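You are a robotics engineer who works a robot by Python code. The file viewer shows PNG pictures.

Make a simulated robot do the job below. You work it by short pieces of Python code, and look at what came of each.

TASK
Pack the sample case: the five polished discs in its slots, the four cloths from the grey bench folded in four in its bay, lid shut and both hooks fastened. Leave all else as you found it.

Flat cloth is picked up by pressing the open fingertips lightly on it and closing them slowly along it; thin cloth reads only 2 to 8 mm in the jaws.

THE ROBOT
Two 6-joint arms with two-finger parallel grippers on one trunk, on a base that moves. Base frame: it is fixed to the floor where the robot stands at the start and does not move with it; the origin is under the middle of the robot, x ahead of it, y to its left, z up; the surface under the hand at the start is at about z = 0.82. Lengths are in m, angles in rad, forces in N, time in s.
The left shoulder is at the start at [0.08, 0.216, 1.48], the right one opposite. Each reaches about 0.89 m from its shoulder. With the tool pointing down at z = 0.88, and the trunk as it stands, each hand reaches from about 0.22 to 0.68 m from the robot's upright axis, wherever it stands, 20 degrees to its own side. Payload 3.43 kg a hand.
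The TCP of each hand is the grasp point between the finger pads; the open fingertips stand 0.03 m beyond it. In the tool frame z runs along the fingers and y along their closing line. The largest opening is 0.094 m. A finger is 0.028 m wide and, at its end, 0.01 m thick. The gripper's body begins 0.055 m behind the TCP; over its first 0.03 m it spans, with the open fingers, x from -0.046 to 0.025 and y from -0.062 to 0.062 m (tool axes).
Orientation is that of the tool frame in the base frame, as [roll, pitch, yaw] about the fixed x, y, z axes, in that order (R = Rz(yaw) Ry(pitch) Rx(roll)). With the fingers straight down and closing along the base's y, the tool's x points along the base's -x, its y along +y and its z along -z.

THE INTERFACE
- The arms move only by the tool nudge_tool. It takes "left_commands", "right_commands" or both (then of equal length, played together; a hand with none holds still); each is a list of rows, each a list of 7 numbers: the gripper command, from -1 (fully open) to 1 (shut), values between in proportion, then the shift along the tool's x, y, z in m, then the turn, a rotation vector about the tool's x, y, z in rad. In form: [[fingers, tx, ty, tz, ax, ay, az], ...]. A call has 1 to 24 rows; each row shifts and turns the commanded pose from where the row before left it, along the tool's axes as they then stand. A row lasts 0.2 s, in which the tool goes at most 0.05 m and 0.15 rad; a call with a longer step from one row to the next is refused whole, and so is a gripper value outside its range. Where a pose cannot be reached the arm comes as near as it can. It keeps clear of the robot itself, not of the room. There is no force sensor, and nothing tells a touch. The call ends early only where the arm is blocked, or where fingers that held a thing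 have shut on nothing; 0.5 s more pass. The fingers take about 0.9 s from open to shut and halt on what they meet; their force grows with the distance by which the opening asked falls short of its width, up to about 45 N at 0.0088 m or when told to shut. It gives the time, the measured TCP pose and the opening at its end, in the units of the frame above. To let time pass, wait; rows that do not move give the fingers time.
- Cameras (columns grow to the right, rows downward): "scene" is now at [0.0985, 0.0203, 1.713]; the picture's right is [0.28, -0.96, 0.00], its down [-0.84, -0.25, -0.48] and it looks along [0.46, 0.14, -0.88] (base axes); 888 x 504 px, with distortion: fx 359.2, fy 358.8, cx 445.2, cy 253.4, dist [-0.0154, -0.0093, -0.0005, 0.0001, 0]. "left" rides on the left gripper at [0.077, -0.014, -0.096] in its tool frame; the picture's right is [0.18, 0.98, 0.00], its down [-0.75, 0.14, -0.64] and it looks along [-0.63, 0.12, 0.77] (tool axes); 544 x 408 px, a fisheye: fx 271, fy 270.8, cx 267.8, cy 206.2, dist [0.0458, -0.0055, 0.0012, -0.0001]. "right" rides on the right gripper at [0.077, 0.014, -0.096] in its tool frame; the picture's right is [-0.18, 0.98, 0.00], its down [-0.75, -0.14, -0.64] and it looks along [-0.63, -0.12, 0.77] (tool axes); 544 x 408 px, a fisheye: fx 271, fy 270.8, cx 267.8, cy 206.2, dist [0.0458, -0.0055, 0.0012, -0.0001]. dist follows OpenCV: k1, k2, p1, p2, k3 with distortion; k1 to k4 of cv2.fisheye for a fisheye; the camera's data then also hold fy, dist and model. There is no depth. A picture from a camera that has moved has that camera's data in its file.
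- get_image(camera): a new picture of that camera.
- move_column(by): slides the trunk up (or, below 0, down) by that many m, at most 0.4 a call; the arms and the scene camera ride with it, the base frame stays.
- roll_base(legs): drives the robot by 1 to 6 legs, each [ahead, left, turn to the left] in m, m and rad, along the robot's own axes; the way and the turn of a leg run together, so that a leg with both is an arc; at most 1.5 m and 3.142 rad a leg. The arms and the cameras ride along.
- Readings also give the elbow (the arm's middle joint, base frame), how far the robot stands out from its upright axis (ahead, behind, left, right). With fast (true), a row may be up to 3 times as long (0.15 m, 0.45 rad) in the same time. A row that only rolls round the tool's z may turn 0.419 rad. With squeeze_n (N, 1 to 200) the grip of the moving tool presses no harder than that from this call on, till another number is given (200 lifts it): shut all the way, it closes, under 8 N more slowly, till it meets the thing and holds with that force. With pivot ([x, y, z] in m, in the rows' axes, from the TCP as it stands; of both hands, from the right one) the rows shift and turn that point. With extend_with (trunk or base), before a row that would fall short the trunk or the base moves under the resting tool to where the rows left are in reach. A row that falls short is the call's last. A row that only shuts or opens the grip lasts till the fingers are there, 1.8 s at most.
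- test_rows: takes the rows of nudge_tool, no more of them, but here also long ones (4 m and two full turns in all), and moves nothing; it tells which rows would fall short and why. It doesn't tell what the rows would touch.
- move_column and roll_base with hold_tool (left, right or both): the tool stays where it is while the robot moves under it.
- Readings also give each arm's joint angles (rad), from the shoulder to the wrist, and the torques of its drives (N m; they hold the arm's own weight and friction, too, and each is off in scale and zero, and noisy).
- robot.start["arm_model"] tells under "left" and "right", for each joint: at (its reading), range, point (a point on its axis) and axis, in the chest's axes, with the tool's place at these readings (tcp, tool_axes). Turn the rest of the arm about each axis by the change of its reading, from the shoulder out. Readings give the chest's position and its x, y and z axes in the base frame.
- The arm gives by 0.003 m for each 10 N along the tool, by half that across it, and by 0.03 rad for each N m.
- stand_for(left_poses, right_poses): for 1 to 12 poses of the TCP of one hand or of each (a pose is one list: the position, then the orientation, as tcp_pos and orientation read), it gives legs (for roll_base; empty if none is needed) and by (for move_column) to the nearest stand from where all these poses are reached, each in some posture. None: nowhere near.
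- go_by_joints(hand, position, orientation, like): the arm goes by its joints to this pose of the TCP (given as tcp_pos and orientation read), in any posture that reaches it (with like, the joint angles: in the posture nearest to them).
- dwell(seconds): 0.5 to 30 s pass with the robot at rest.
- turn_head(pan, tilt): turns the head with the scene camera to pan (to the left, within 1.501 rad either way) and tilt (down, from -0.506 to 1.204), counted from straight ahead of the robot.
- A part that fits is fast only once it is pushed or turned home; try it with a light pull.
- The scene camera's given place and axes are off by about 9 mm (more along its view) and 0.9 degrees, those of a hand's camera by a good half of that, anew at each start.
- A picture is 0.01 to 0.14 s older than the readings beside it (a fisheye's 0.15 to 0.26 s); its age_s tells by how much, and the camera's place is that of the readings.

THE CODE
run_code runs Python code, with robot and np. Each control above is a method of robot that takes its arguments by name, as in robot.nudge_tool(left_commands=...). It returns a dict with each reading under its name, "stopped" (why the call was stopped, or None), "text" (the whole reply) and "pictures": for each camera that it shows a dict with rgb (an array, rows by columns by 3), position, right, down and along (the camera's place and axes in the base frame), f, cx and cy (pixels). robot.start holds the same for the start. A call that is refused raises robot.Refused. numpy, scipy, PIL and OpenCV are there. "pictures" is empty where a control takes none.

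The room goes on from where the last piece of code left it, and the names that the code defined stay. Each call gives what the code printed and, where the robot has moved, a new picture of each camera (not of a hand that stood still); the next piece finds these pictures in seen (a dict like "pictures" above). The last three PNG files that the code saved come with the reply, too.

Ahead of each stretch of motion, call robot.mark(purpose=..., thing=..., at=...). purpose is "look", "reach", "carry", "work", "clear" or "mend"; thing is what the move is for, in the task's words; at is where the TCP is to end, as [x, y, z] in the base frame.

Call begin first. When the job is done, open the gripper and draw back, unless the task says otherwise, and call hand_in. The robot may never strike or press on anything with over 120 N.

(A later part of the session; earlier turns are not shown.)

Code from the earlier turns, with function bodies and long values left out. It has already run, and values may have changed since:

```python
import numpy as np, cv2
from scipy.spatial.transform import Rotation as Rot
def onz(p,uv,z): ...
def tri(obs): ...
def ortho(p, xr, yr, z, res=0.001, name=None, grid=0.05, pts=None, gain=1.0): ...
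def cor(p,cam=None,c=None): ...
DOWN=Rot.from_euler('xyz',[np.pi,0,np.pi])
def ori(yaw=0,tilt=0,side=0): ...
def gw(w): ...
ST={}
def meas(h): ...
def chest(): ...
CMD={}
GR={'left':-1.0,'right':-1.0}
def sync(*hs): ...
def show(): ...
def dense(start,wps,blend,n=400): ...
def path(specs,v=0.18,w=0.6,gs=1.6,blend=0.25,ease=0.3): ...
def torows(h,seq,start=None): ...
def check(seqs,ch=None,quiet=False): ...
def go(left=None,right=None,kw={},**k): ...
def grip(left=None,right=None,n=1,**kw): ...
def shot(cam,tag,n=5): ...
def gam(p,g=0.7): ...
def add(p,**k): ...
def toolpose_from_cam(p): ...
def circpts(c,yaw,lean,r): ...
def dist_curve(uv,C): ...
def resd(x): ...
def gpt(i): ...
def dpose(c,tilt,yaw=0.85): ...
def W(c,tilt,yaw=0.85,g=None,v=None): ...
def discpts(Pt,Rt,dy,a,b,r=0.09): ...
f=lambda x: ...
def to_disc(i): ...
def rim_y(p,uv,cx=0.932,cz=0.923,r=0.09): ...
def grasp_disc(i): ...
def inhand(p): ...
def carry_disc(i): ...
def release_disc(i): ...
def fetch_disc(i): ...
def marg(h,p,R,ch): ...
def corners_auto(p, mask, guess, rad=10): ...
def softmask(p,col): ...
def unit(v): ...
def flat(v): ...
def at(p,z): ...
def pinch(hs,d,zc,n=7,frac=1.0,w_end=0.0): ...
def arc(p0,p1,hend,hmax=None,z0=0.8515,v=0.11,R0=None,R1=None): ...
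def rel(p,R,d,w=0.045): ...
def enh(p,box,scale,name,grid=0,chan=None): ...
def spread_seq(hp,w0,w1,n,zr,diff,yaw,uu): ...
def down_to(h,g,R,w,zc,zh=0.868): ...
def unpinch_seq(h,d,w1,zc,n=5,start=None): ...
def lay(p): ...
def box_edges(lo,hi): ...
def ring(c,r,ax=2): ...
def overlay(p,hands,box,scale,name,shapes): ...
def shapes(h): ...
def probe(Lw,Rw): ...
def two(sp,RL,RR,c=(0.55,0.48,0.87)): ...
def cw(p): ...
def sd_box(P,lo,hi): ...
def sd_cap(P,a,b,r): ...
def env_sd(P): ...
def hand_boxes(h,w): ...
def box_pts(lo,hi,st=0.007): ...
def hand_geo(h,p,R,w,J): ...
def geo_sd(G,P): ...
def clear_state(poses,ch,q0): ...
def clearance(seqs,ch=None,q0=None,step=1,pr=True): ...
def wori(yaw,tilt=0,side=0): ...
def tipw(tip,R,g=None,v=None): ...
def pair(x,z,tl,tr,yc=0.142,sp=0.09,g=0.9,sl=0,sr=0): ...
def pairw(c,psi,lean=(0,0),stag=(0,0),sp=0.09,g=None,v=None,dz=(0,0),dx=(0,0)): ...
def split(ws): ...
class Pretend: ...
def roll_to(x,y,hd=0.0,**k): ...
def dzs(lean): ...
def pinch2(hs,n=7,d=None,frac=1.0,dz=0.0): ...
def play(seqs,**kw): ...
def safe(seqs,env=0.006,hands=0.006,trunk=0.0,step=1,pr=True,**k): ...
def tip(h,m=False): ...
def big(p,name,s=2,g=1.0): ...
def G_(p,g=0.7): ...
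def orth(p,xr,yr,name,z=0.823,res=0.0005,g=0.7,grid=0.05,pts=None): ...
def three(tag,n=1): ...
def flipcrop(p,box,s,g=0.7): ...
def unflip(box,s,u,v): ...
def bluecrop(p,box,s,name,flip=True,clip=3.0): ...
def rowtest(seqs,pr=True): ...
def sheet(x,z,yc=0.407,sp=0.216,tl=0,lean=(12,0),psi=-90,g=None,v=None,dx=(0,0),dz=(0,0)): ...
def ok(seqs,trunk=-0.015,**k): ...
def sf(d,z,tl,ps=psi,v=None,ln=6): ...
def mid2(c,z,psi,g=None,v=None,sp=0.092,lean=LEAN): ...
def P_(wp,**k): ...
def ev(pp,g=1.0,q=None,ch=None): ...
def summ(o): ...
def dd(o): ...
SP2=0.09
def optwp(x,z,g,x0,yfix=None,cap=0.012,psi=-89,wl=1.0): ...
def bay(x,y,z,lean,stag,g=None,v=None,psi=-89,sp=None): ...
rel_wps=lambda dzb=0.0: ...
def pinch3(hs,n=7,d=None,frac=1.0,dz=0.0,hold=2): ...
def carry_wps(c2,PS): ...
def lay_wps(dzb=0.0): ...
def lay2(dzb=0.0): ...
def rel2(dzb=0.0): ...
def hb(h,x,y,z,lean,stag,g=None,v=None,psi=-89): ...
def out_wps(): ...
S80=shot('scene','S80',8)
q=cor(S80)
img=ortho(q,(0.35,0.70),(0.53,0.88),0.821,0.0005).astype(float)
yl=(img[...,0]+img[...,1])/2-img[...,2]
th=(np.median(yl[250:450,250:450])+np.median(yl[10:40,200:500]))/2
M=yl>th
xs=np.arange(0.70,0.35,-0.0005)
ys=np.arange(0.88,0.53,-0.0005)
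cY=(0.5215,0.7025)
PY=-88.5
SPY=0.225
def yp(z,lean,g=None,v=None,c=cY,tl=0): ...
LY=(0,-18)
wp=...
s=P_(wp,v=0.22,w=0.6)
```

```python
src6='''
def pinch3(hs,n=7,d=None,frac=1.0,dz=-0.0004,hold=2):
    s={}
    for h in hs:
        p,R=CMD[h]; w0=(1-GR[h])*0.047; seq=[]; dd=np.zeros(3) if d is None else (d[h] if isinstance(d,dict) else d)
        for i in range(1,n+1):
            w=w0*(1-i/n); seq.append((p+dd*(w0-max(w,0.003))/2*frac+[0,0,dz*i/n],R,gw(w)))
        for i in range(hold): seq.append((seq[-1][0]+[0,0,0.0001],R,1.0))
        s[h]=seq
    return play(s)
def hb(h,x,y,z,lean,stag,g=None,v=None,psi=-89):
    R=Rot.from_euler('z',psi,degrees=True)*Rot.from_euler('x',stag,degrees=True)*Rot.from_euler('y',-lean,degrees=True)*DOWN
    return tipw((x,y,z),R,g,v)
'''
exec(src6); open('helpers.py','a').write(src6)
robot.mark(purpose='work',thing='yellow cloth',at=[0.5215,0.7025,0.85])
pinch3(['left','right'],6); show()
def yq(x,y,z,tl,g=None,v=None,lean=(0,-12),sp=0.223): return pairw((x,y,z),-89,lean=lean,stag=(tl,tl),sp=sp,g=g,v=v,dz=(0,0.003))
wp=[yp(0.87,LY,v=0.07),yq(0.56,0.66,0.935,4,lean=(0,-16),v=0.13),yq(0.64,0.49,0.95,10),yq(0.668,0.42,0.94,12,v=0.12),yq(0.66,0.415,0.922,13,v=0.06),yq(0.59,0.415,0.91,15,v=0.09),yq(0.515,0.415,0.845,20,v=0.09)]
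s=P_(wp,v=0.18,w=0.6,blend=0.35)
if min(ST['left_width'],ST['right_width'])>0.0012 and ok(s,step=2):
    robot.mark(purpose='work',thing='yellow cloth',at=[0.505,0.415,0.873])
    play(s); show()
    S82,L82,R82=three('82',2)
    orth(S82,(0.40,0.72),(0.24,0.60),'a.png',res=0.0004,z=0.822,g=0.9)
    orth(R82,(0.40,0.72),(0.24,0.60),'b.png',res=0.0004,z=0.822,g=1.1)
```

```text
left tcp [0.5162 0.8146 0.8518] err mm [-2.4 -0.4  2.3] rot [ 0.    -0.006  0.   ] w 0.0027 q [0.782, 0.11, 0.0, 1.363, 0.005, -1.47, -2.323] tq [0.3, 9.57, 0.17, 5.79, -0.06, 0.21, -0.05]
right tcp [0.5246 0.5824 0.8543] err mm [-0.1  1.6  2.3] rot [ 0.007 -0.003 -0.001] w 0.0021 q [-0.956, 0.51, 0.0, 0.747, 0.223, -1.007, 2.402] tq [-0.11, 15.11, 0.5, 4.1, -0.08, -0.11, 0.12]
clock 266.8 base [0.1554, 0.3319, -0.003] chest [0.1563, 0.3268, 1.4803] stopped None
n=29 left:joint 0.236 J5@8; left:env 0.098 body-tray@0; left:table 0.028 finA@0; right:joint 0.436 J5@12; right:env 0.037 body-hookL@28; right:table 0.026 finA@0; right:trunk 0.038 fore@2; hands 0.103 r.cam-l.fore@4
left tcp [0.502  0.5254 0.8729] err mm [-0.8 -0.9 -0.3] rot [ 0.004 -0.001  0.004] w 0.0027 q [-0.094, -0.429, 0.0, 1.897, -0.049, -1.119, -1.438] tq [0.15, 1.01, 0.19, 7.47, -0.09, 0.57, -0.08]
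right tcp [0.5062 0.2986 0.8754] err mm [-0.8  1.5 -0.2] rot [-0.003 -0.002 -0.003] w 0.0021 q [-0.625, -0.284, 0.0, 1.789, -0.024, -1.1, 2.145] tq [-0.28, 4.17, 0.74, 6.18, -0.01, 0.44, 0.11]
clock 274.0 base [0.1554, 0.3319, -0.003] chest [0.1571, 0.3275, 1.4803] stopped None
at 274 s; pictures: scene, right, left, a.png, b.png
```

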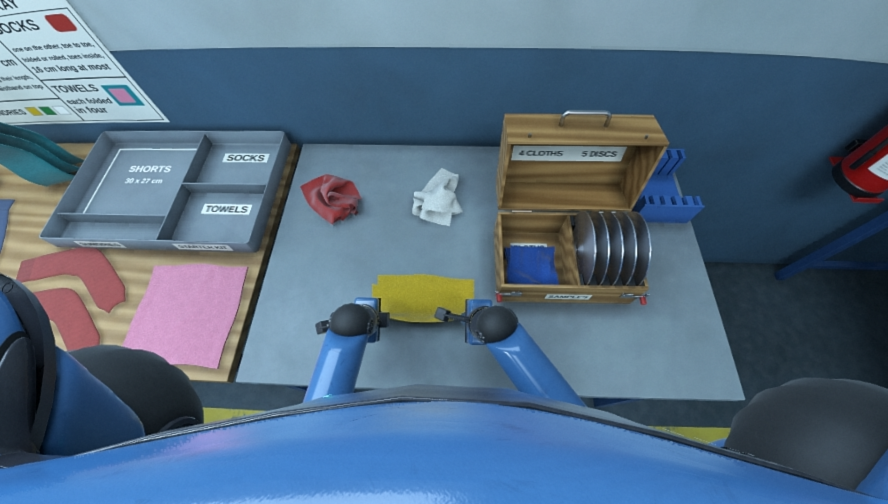

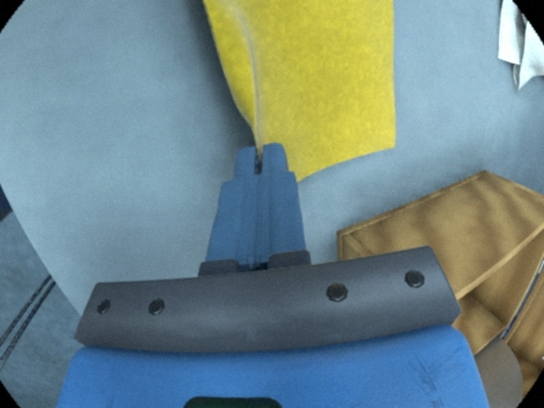

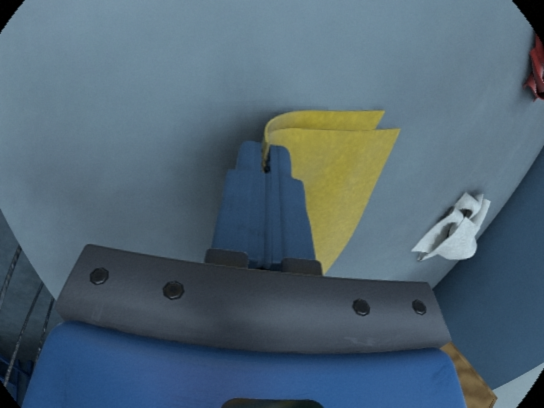

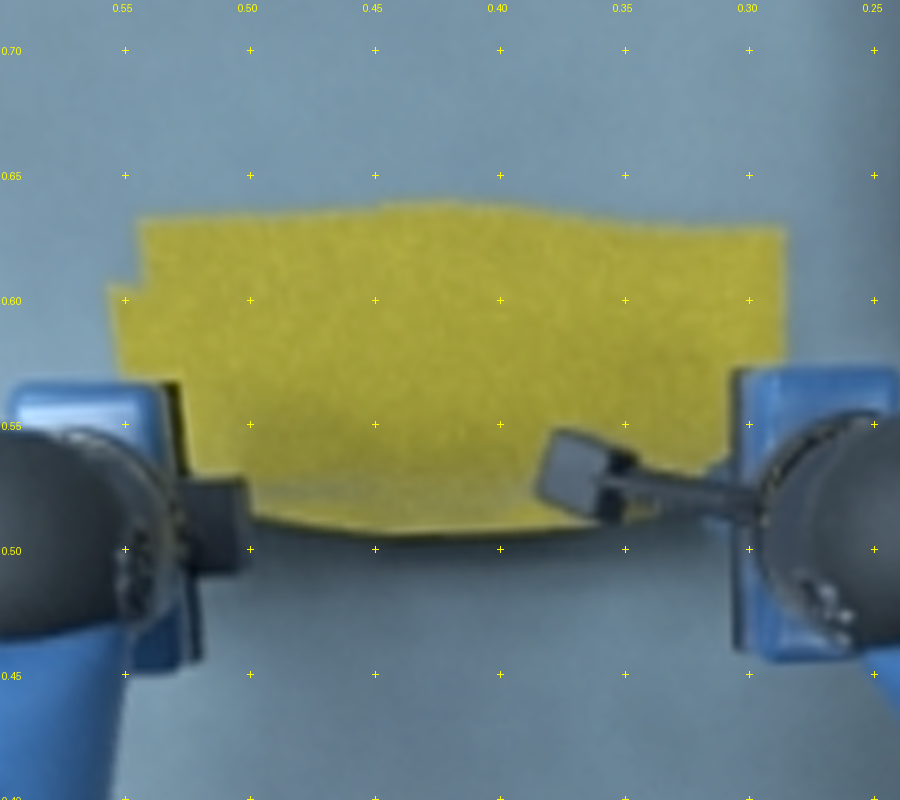

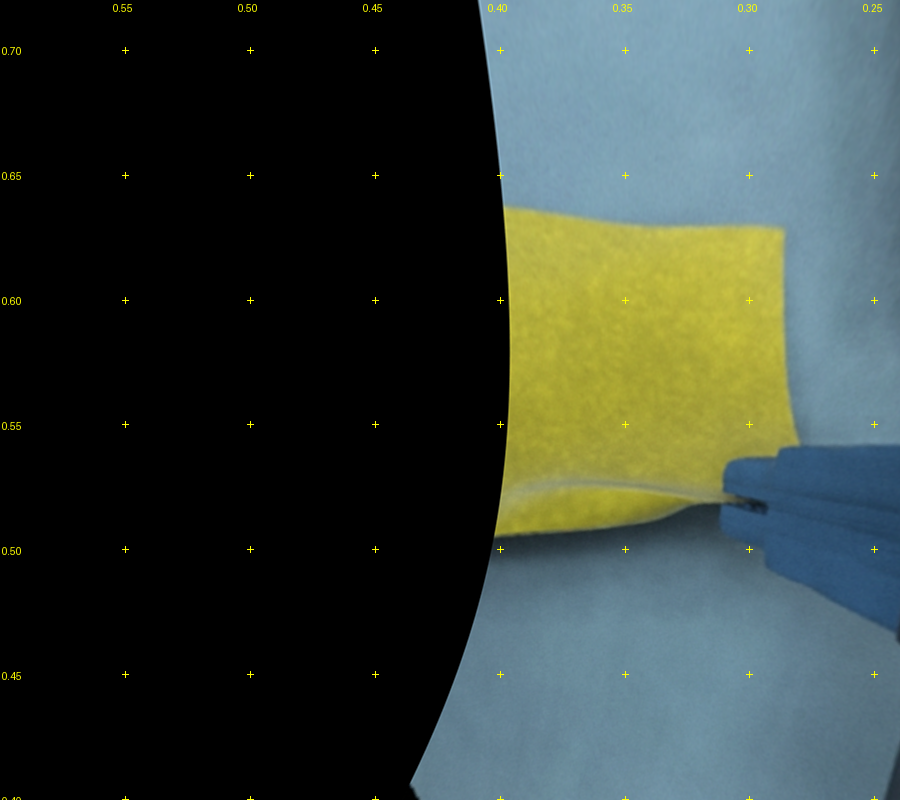

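```python
wp=[yq(0.488,0.415,0.831,22,v=0.06),yq(0.484,0.415,0.831,22,g=gw(0.016),v=0.012),yq(0.457,0.415,0.834,20,v=0.05),yq(0.452,0.415,0.865,16,v=0.1)]
s=P_(wp,v=0.1,w=0.6,blend=0.2)
if ok(s,step=2):
    robot.mark(purpose='work',thing='yellow cloth',at=[0.445,0.415,0.89])
    play(s); show()
    S83,L83,R83=three('83',2)
    orth(S83,(0.40,0.72),(0.24,0.60),'a.png',res=0.0004,z=0.822,g=0.9)
    orth(R83,(0.40,0.72),(0.24,0.60),'b.png',res=0.0004,z=0.822,g=1.1)
    orth(L83,(0.40,0.72),(0.24,0.60),'c.png',res=0.0004,z=0.822,g=0.9)
```

```text
n=10 left:joint 0.512 J3@9; left:env 0.247 plug-hookL@0; left:table 0.025 finB@4; right:joint 0.616 J3@9; right:env 0.037 body-hookL@0; right:table 0.024 finB@4; hands 0.107 l.plug-r.cam@4
left tcp [0.4399 0.5263 0.8938] err mm [-1.9 -0.  -0. ] rot [-0.004 -0.005  0.004] w 0.0147 q [-0.112, -0.579, 0.0, 2.058, -0.037, -1.196, -1.424] tq [0.24, -0.77, 0.16, 7.31, -0.05, 0.47, -0.06]
right tcp [0.4452 0.2981 0.8961] err mm [-0.8  1.  -0.1] rot [ 0.    -0.004 -0.004] w 0.0161 q [-0.756, -0.4, 0.0, 1.95, -0.033, -1.201, 2.285] tq [0.29, 1.4, 0.71, 5.99, 0.12, 0.33, 0.05]
clock 276.5 base [0.1554, 0.3319, -0.003] chest [0.1571, 0.3275, 1.4803] stopped None
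at 276 s; pictures: scene, right, left, a.png, b.png, c.png
```

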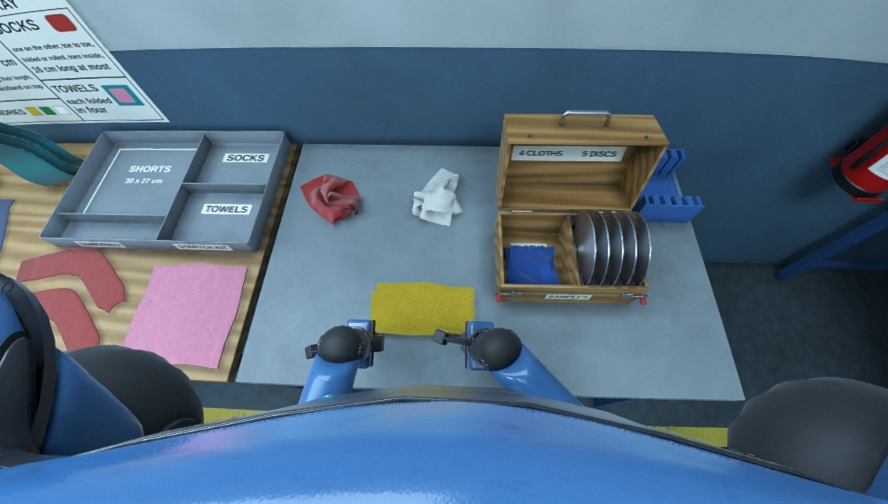

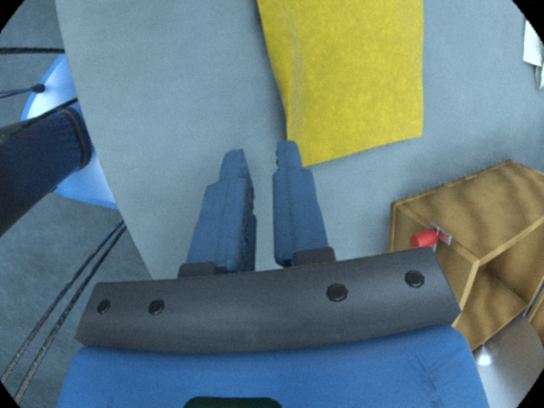

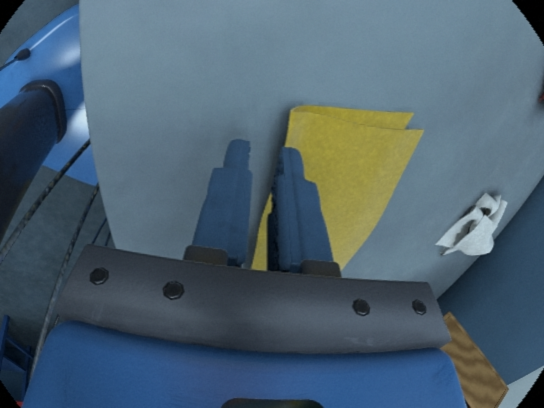

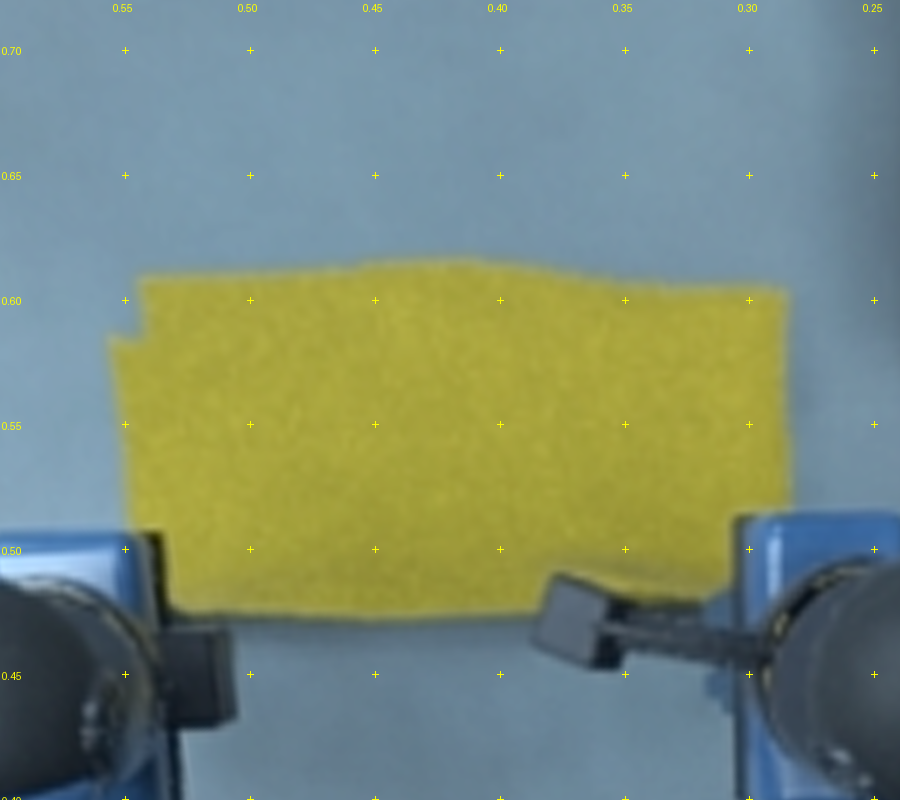

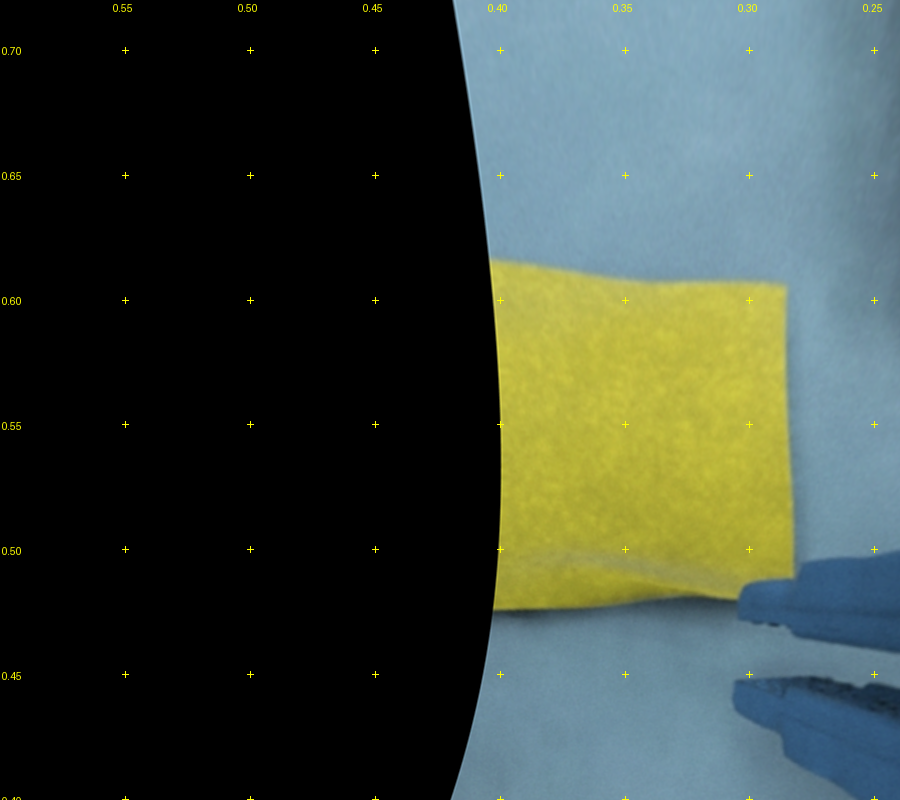

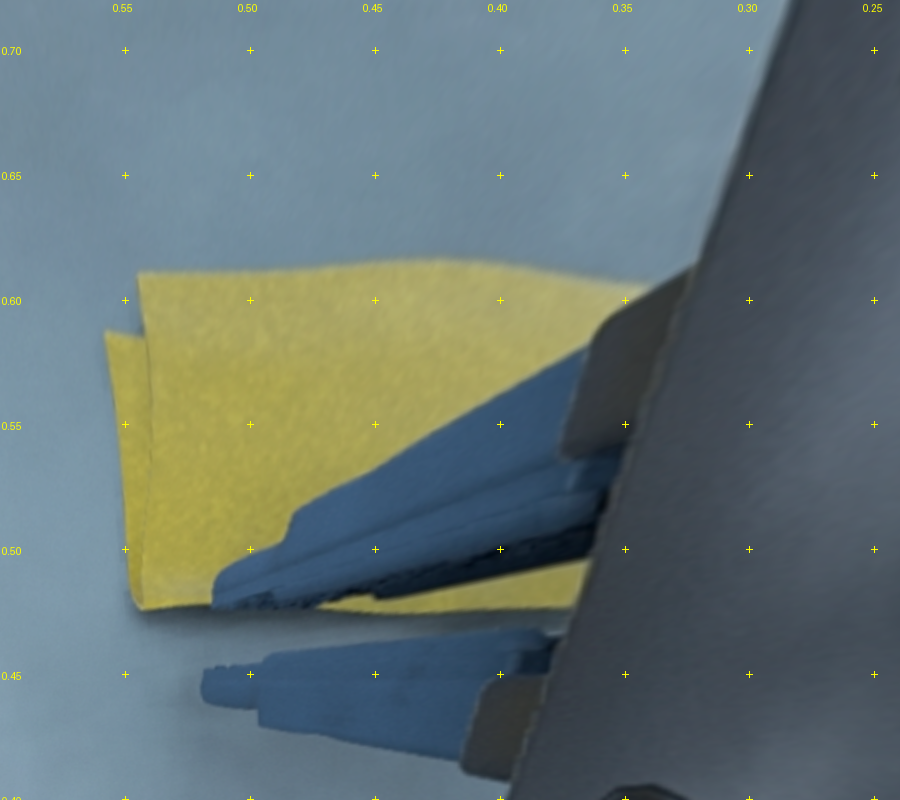

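```python
c2=(0.536,0.416); PS=0.0
wp=[[tipw((0.462,0.49,0.868),wori(-55,18),gw(0.04)),tipw((0.545,0.31,0.868),wori(-55,5),gw(0.04))],[tipw((0.478,0.435,0.862),ori(-15,24),gw(0.07)),tipw((0.595,0.37,0.86),ori(-16,-3),gw(0.07))],
    mid2(c2,0.845,PS,gw(0.08),sp=SP2),mid2(c2,0.83,PS,sp=SP2,v=0.06),mid2(c2,0.8203,PS,sp=SP2,v=0.025)]
s=P_(wp,v=0.15,w=0.7)
if ok(s):
    robot.mark(purpose='reach',thing='yellow cloth midline',at=[0.536,0.416,0.85])
    play(s); show()
    S84,L84,R84=three('84',1)
```

```text
n=17 left:joint 0.513 J3@0; left:env 0.132 finB-hookL@13; left:table 0.021 finA@16; right:joint 0.428 J5@8; right:env 0.045 finB-hookL@5; right:table 0.024 finA@16; right:trunk 0.058 fore@13; hands 0.008 r.cam-l.plug@13
left tcp [0.4749 0.4151 0.8546] err mm [-1.1 -0.9  1.8] rot [-0.001 -0.001  0.003] w 0.0789 q [-0.754, -0.429, 0.0, 1.785, -0.422, -1.002, 0.927] tq [-0.55, 0.65, 0.08, 5.68, 0.11, 0.25, 0.02]
right tcp [0.582  0.4177 0.8526] err mm [-0.   1.7  1.9] rot [-0.002 -0.002 -0.004] w 0.0793 q [-0.719, 0.363, 0.0, 1.012, 0.023, -1.403, 0.714] tq [-0.75, 14.12, 0.7, 4.69, 0.21, -0.11, 0.15]
clock 280.1 base [0.1554, 0.3319, -0.003] chest [0.1562, 0.3274, 1.4805] stopped None
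at 280 s; pictures: scene, right, left
```

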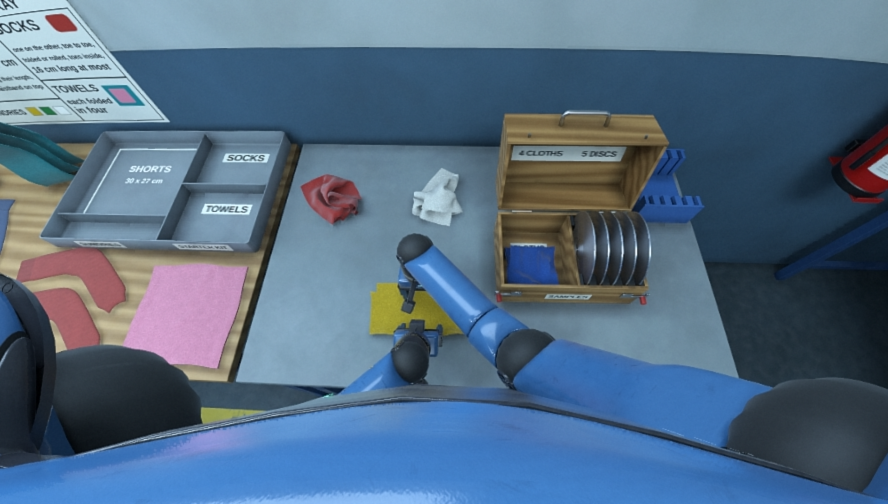

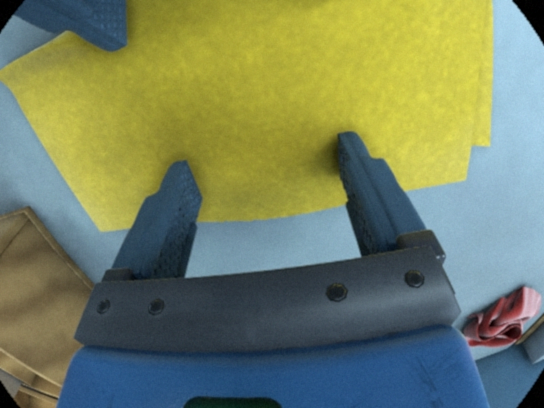

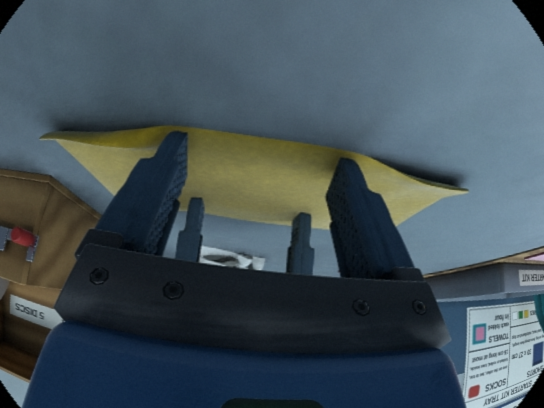

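```python
robot.mark(purpose='work',thing='yellow cloth',at=[0.536,0.416,0.85])
pinch3(['left','right'],8,hold=1); show()
```

```text
left tcp [0.4758 0.4149 0.8549] err mm [-0.2 -1.1  2.4] rot [-0.006 -0.005  0.   ] w 0.0034 q [-0.75, -0.429, 0.0, 1.787, -0.421, -0.995, 0.923] tq [-0.2, -1.12, 0.21, 5.13, 0.13, 0.01, -0.03]
right tcp [0.5817 0.4183 0.8528] err mm [-0.3  2.3  2.4] rot [0.002 0.    0.002] w 0.0037 q [-0.719, 0.361, 0.0, 1.016, 0.024, -1.403, 0.709] tq [0.8, 12.52, 0.78, 4.02, -0.34, -0.06, 0.12]
clock 284.3 base [0.1554, 0.3319, -0.003] chest [0.1563, 0.3275, 1.4803] stopped None
at 284 s; pictures: scene, right, left
```

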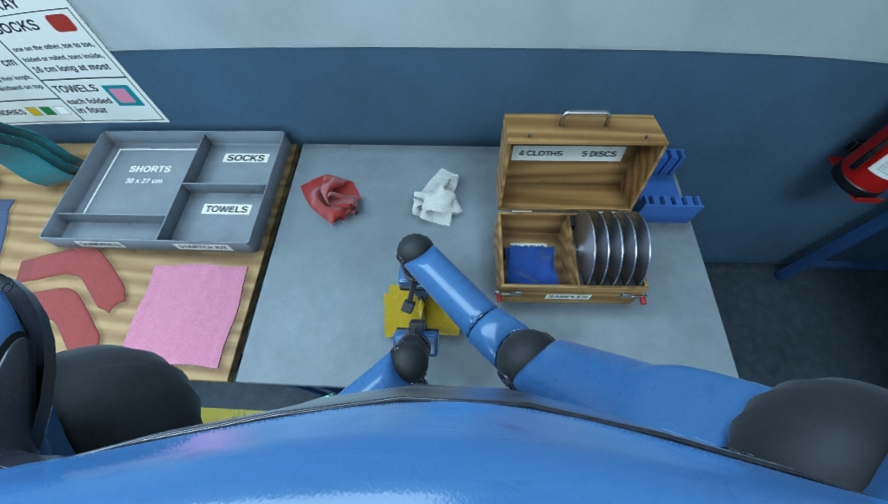

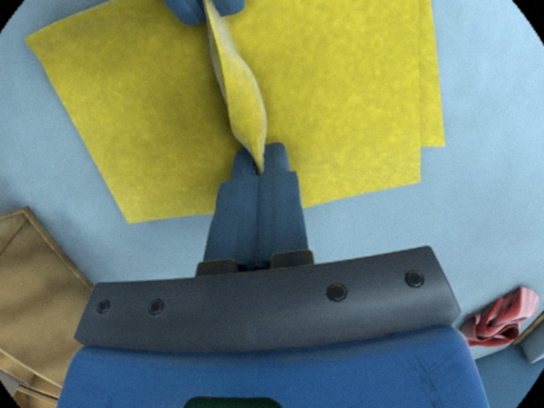

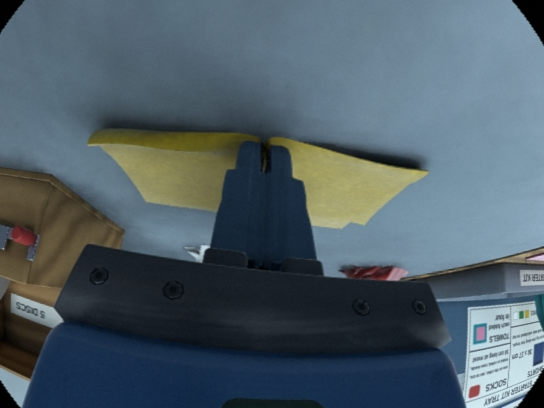

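```python
def carry_wps(c2,PS,y=0.137):
    return [mid2(c2,0.86,PS,sp=SP2,v=0.06),
      pairw((c2[0]+0.025,c2[1]-0.008,0.94),PS-4,lean=(33,0),stag=(0,0),sp=SP2,v=0.1),
      pairw((0.625,0.375,0.99),-40,lean=(42,-11),stag=(13,12),sp=SP2),
      bay(0.68,0.29,1.03,(31,-2),(25,24),psi=-85),
      bay(0.735,y+0.005,1.03,(30,-2),(26,23)),
      bay(0.745,y,0.985,(30,-2),(24,18),v=0.08)]
s=P_(carry_wps(c2,PS),v=0.13,w=0.55,blend=0.4)
if ok(s,step=2):
    robot.mark(purpose='carry',thing='yellow cloth',at=[0.735,0.14,1.01])
    play(s); show()
    S85,L85,R85=three('85',1)
    big(L85,'a.png',2,0.75); big(R85,'b.png',2,0.85); bluecrop(S85,(480,170,620,300),7,'c.png',False,0.5)
```

```text
n=33 left:joint 0.403 J3@12; left:env 0.045 tipA-lid@32; left:table 0.023 finA@0; left:trunk 0.049 fore@10; right:joint 0.207 J5@12; right:env 0.038 finB-discs@32; right:table 0.027 finA@0; right:trunk 0.058 fore@2; hands 0.008 r.cam-l.plug@0
left tcp [0.7326 0.1967 1.009 ] err mm [-0.8 -0.1  0.3] rot [-0.002 -0.006  0.005] w 0.0034 q [-0.524, 0.372, 0.0, 1.361, 0.271, -1.124, -1.175] tq [0.24, 16.64, 0.14, 8.44, 0.17, 0.65, -0.09]
right tcp [0.7356 0.0914 1.0138] err mm [-0.9  0.6  0.3] rot [-0.003 -0.001  0.001] w 0.0037 q [0.059, 0.25, 0.0, 1.66, 0.058, -1.597, 1.492] tq [-0.33, 13.8, 0.76, 6.02, -0.02, 0.15, 0.14]
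clock 292.6 base [0.1554, 0.3319, -0.003] chest [0.1571, 0.3275, 1.4803] stopped None
at 293 s; pictures: scene, right, left, a.png, b.png, c.png
```

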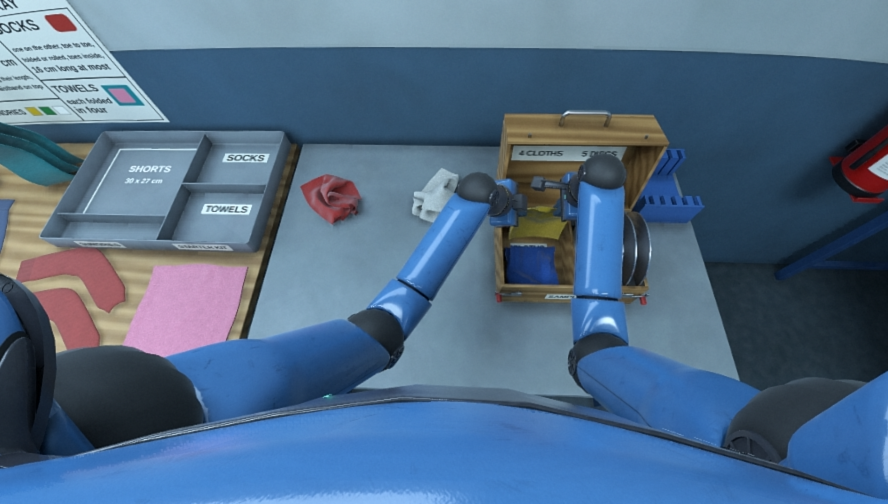

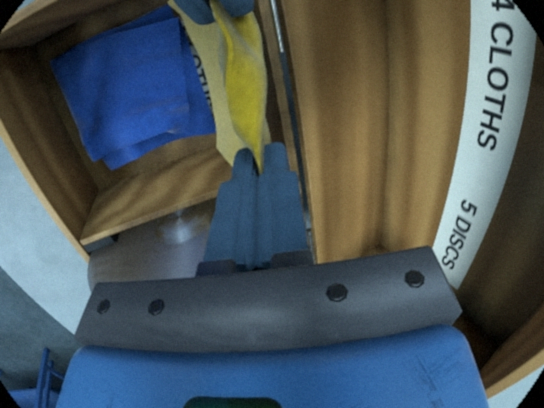

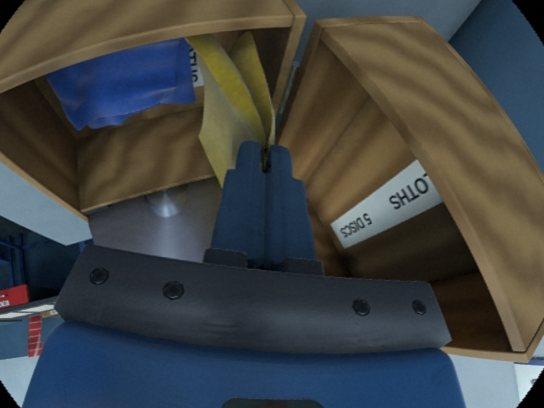

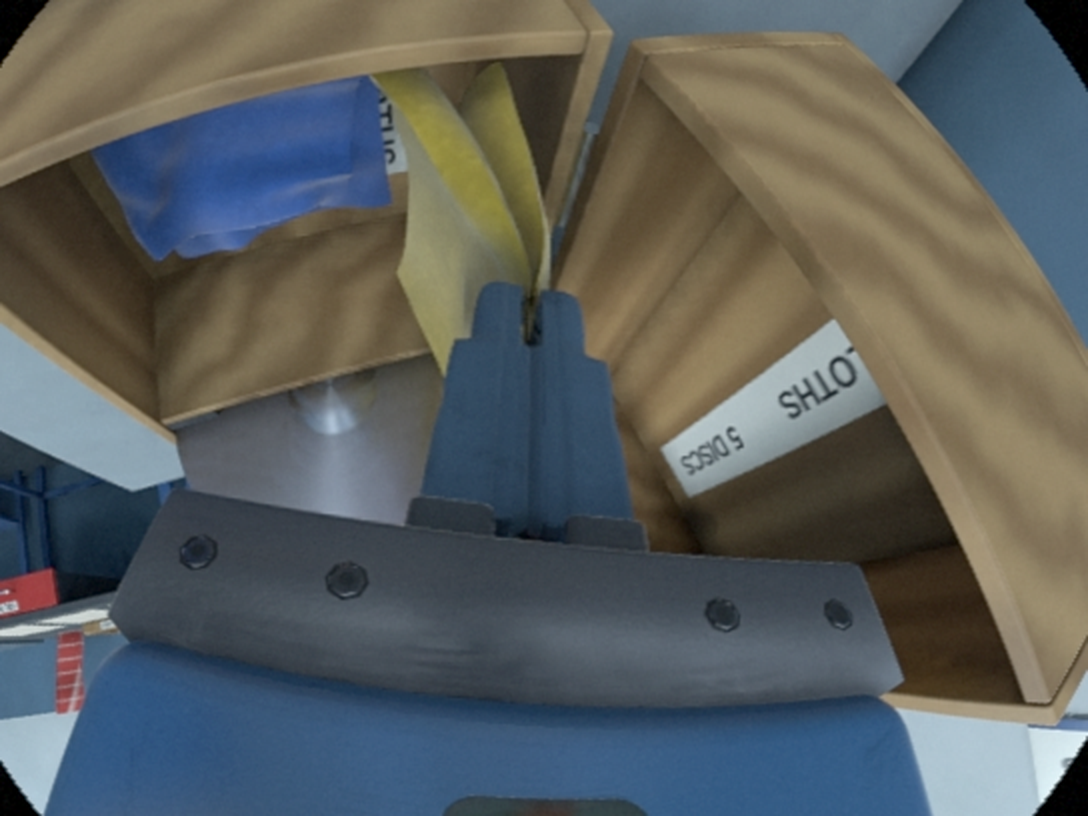

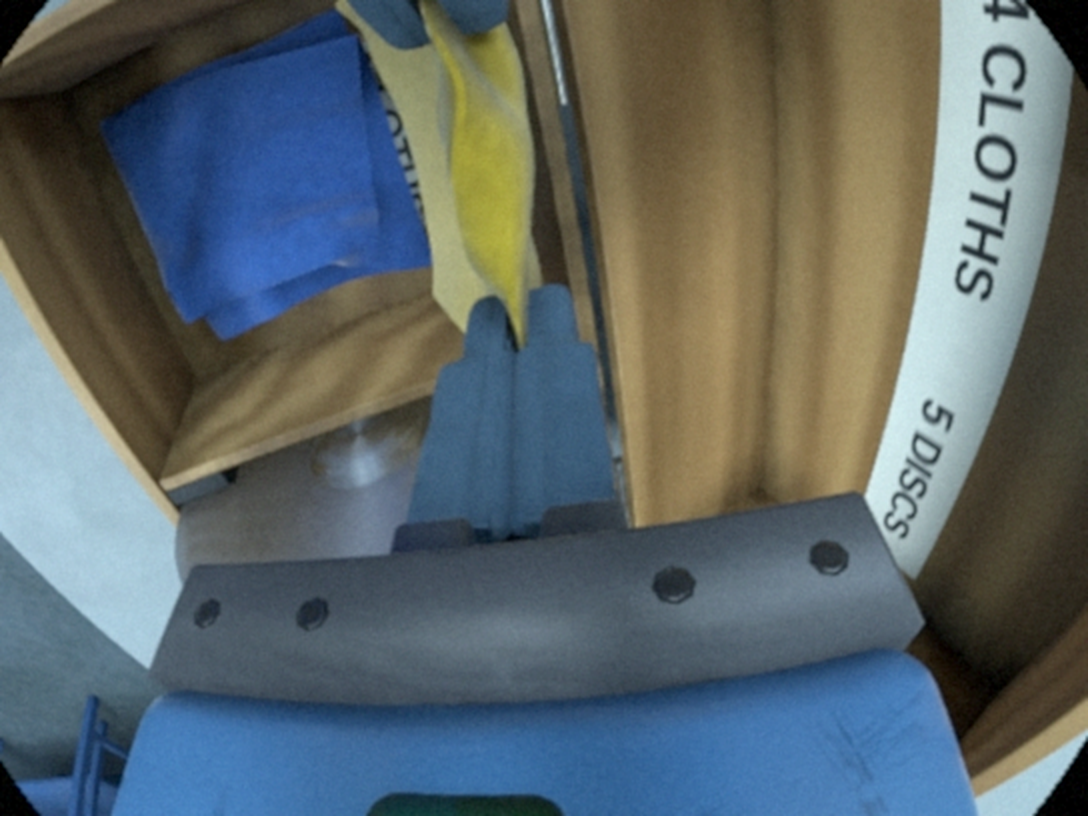

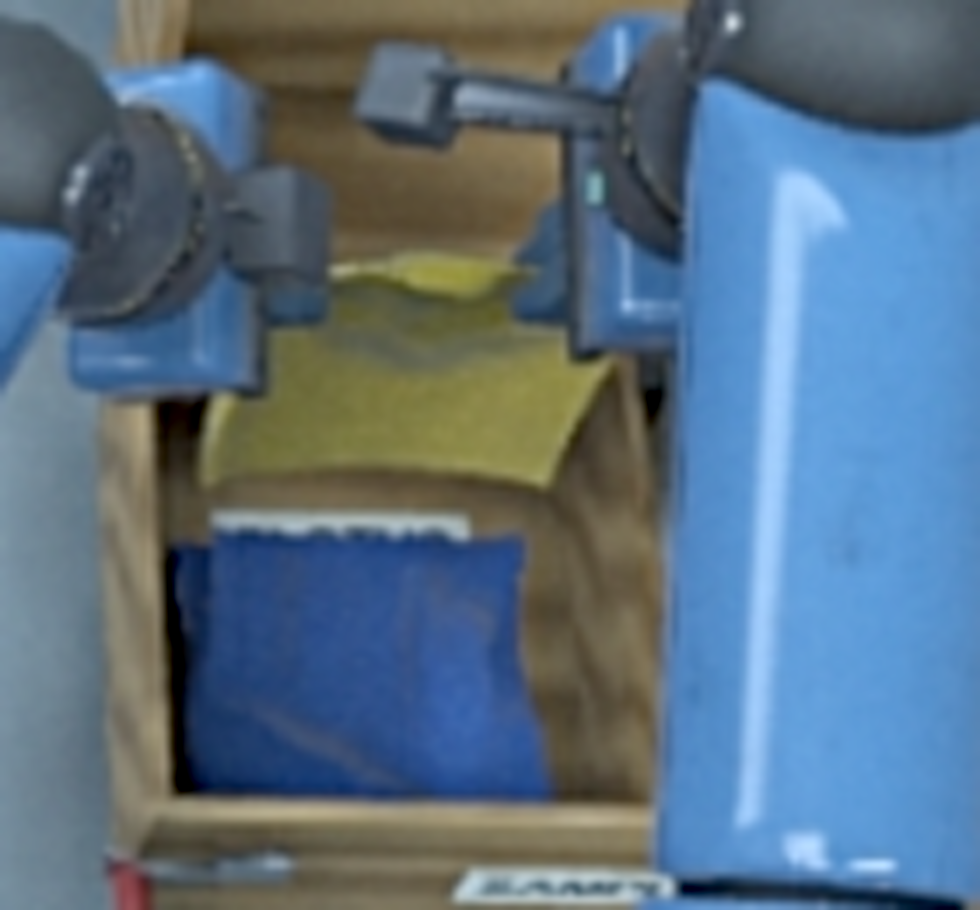

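```python
print(tri([(cor(S85),(557.8,239.1)),(cor(L85),(198.5,135.5)),(cor(R85),(216,147))]))
print(tri([(cor(S85),(508.8,238.8)),(cor(R85),(169,2))]))
print(tri([(cor(S85),(508.8,238.8)),(cor(L85),(184,37))]))
print(tip('left',1),tip('right',1))
for z in (0.89,0.9): print(onz(cor(L85),(249,31),z))
```

```text
(array([0.726 , 0.0692, 0.8816]), [array([ 0. , -0.3]), array([-0.7, -0.4]), array([0. , 0.3])])
(array([0.7208, 0.1977, 0.883 ]), [array([0., 0.]), array([ 0., -0.])])
(array([0.7191, 0.1978, 0.8882]), [array([ 0.3, -0.4]), array([-1.5, -1.2])])
[0.7436 0.1819 0.9854] [0.7449 0.0925 0.9853]
[[0.7637 0.1968 0.89  ]]
[[0.7598 0.204  0.9   ]]
at 293 s; pictures: none, as the robot has not moved
```

```python
wp=[bay(0.757,0.135,0.95,(25,-1),(27,6),v=0.07),bay(0.753,0.134,0.923,(20,2),(27,-5),v=0.045),bay(0.692,0.132,0.915,(22,3),(16,-16),v=0.06),bay(0.643,0.135,0.863,(8,4),(5,-28),v=0.06)]
s=P_(wp,v=0.1,w=0.5,blend=0.2)
if ok(s,env=0.004):
    robot.mark(purpose='carry',thing='yellow cloth',at=[0.643,0.135,0.893])
    play(s); show()
    S86,L86,R86=three('86',2)
    orth(R86,(0.58,0.79),(0.03,0.24),'a.png',res=0.00025,z=0.835,grid=0.02,g=0.8)
    orth(S86,(0.58,0.79),(0.03,0.24),'b.png',res=0.00025,z=0.835,grid=0.02,g=0.6)
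```

```text
n=18 left:joint 0.728 J5@17; left:env 0.007 tipA-back@5; right:joint 0.165 J5@11; right:env 0.006 tipA-back@5; hands 0.007 r.cam-l.body@4
left tcp [0.639  0.1843 0.8925] err mm [-0.6  0.2 -0.1] rot [-0.004 -0.002  0.002] w 0.0034 q [-0.707, 0.461, 0.0, 0.981, 0.049, -1.279, -0.855] tq [0.13, 17.78, 0.24, 7.31, -0.15, -0.02, -0.04]
right tcp [0.6572 0.0936 0.8892] err mm [-0.6  1.3 -0.2] rot [ 0.003 -0.001 -0.005] w 0.0036 q [0.0, 0.548, 0.0, 0.752, -0.079, -1.787, 1.536] tq [-0.04, 16.93, 0.5, 4.85, -0.43, -1.04, 0.05]
clock 297.2 base [0.1554, 0.3319, -0.003] chest [0.1573, 0.3276, 1.4803] stopped None
at 297 s; pictures: scene, right, left, a.png, b.png
```

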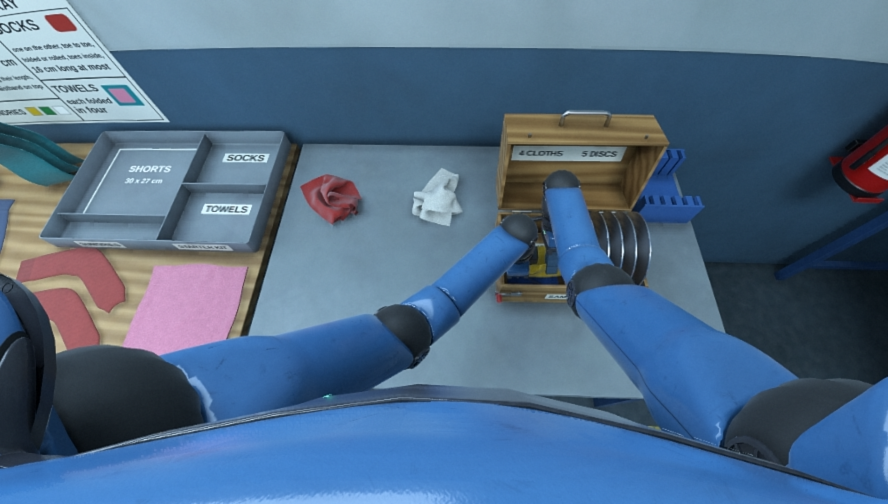

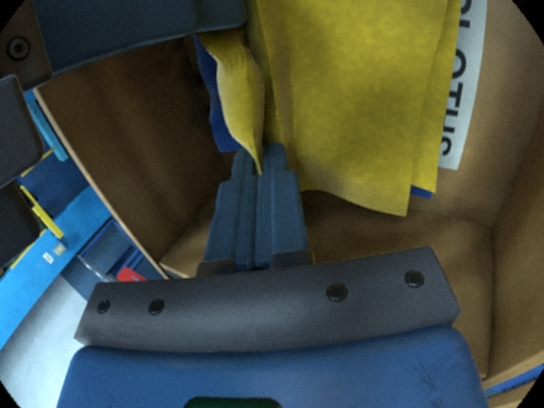

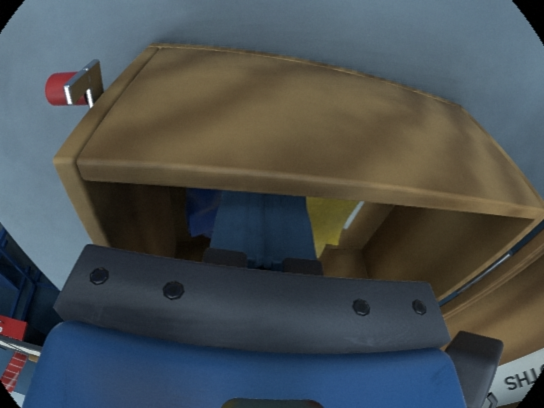

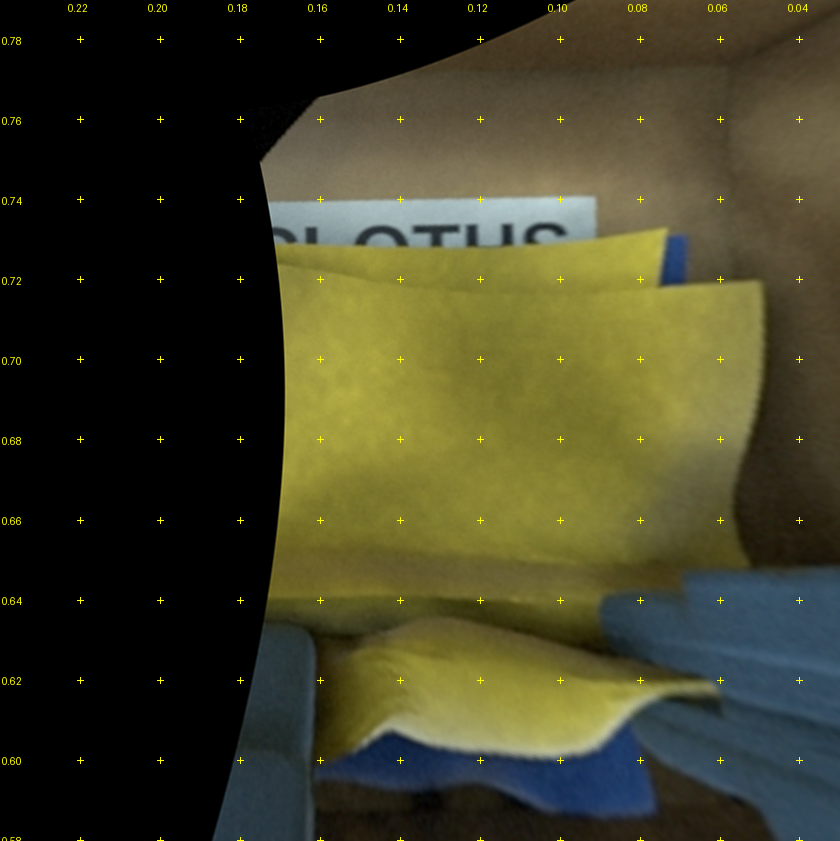

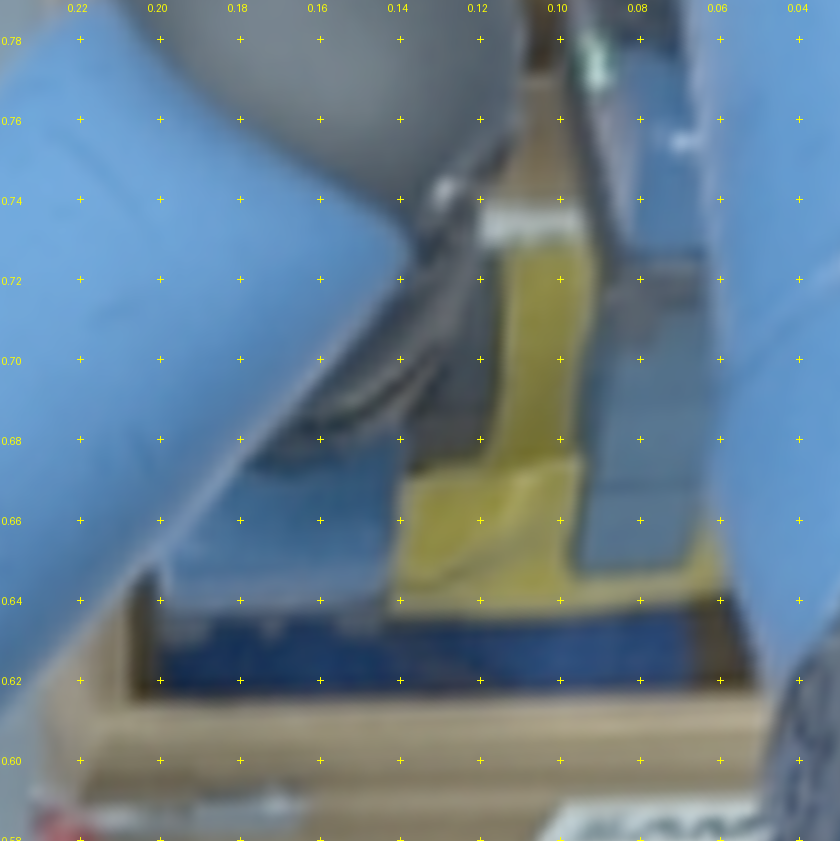

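```python
def rel3(z):
    return [bay(0.638,0.136,z+0.001,(8,4),(4,-29),g=gw(0.016),v=0.015),bay(0.613,0.142,z,(6,4),(-4,-37),g=gw(0.016),v=0.04)]
s=P_(rel3(0.86)+out_wps(),v=0.1,w=0.5,blend=0.2)
if ok(s,env=0.005):
    robot.mark(purpose='clear',thing='yellow cloth',at=[0.665,0.11,0.98])
    play(s); show()
    S87,L87,R87=three('87',4)
    orth(R87,(0.58,0.79),(0.03,0.24),'a.png',res=0.00025,z=0.838,grid=0.02,g=0.9)
    orth(S87,(0.58,0.79),(0.03,0.24),'b.png',res=0.00025,z=0.838,grid=0.02,g=0.7)
    bluecrop(R87,(150,0,370,170),5,'c.png',False,1.0)
```

```text
n=14 left:joint 0.363 J5@13; left:env 0.007 tipB-leftwall@8; left:trunk 0.059 fore@7; right:joint 0.099 J5@8; right:env 0.011 plug-slots@4; hands 0.010 r.cam-l.body@3
left tcp [0.5936 0.328  0.9986] err mm [-1.2  0.3  0.1] rot [-0.002  0.001  0.001] w 0.0163 q [-0.464, 0.03, 0.0, 1.892, 0.154, -1.644, -1.075] tq [-0.14, 10.55, 0.17, 7.36, 0.06, 0.31, -0.01]
right tcp [0.6638 0.1112 0.9804] err mm [-1.2  1.2  0.4] rot [ 0.003 -0.002 -0.002] w 0.0156 q [-0.002, 0.211, 0.0, 1.639, 0.003, -1.848, 1.553] tq [-0.76, 12.52, 0.76, 5.91, 0.05, -0.25, 0.15]
clock 300.5 base [0.1554, 0.3319, -0.003] chest [0.1573, 0.3275, 1.4803] stopped None
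at 300 s; pictures: scene, right, left, a.png, b.png, c.png
```

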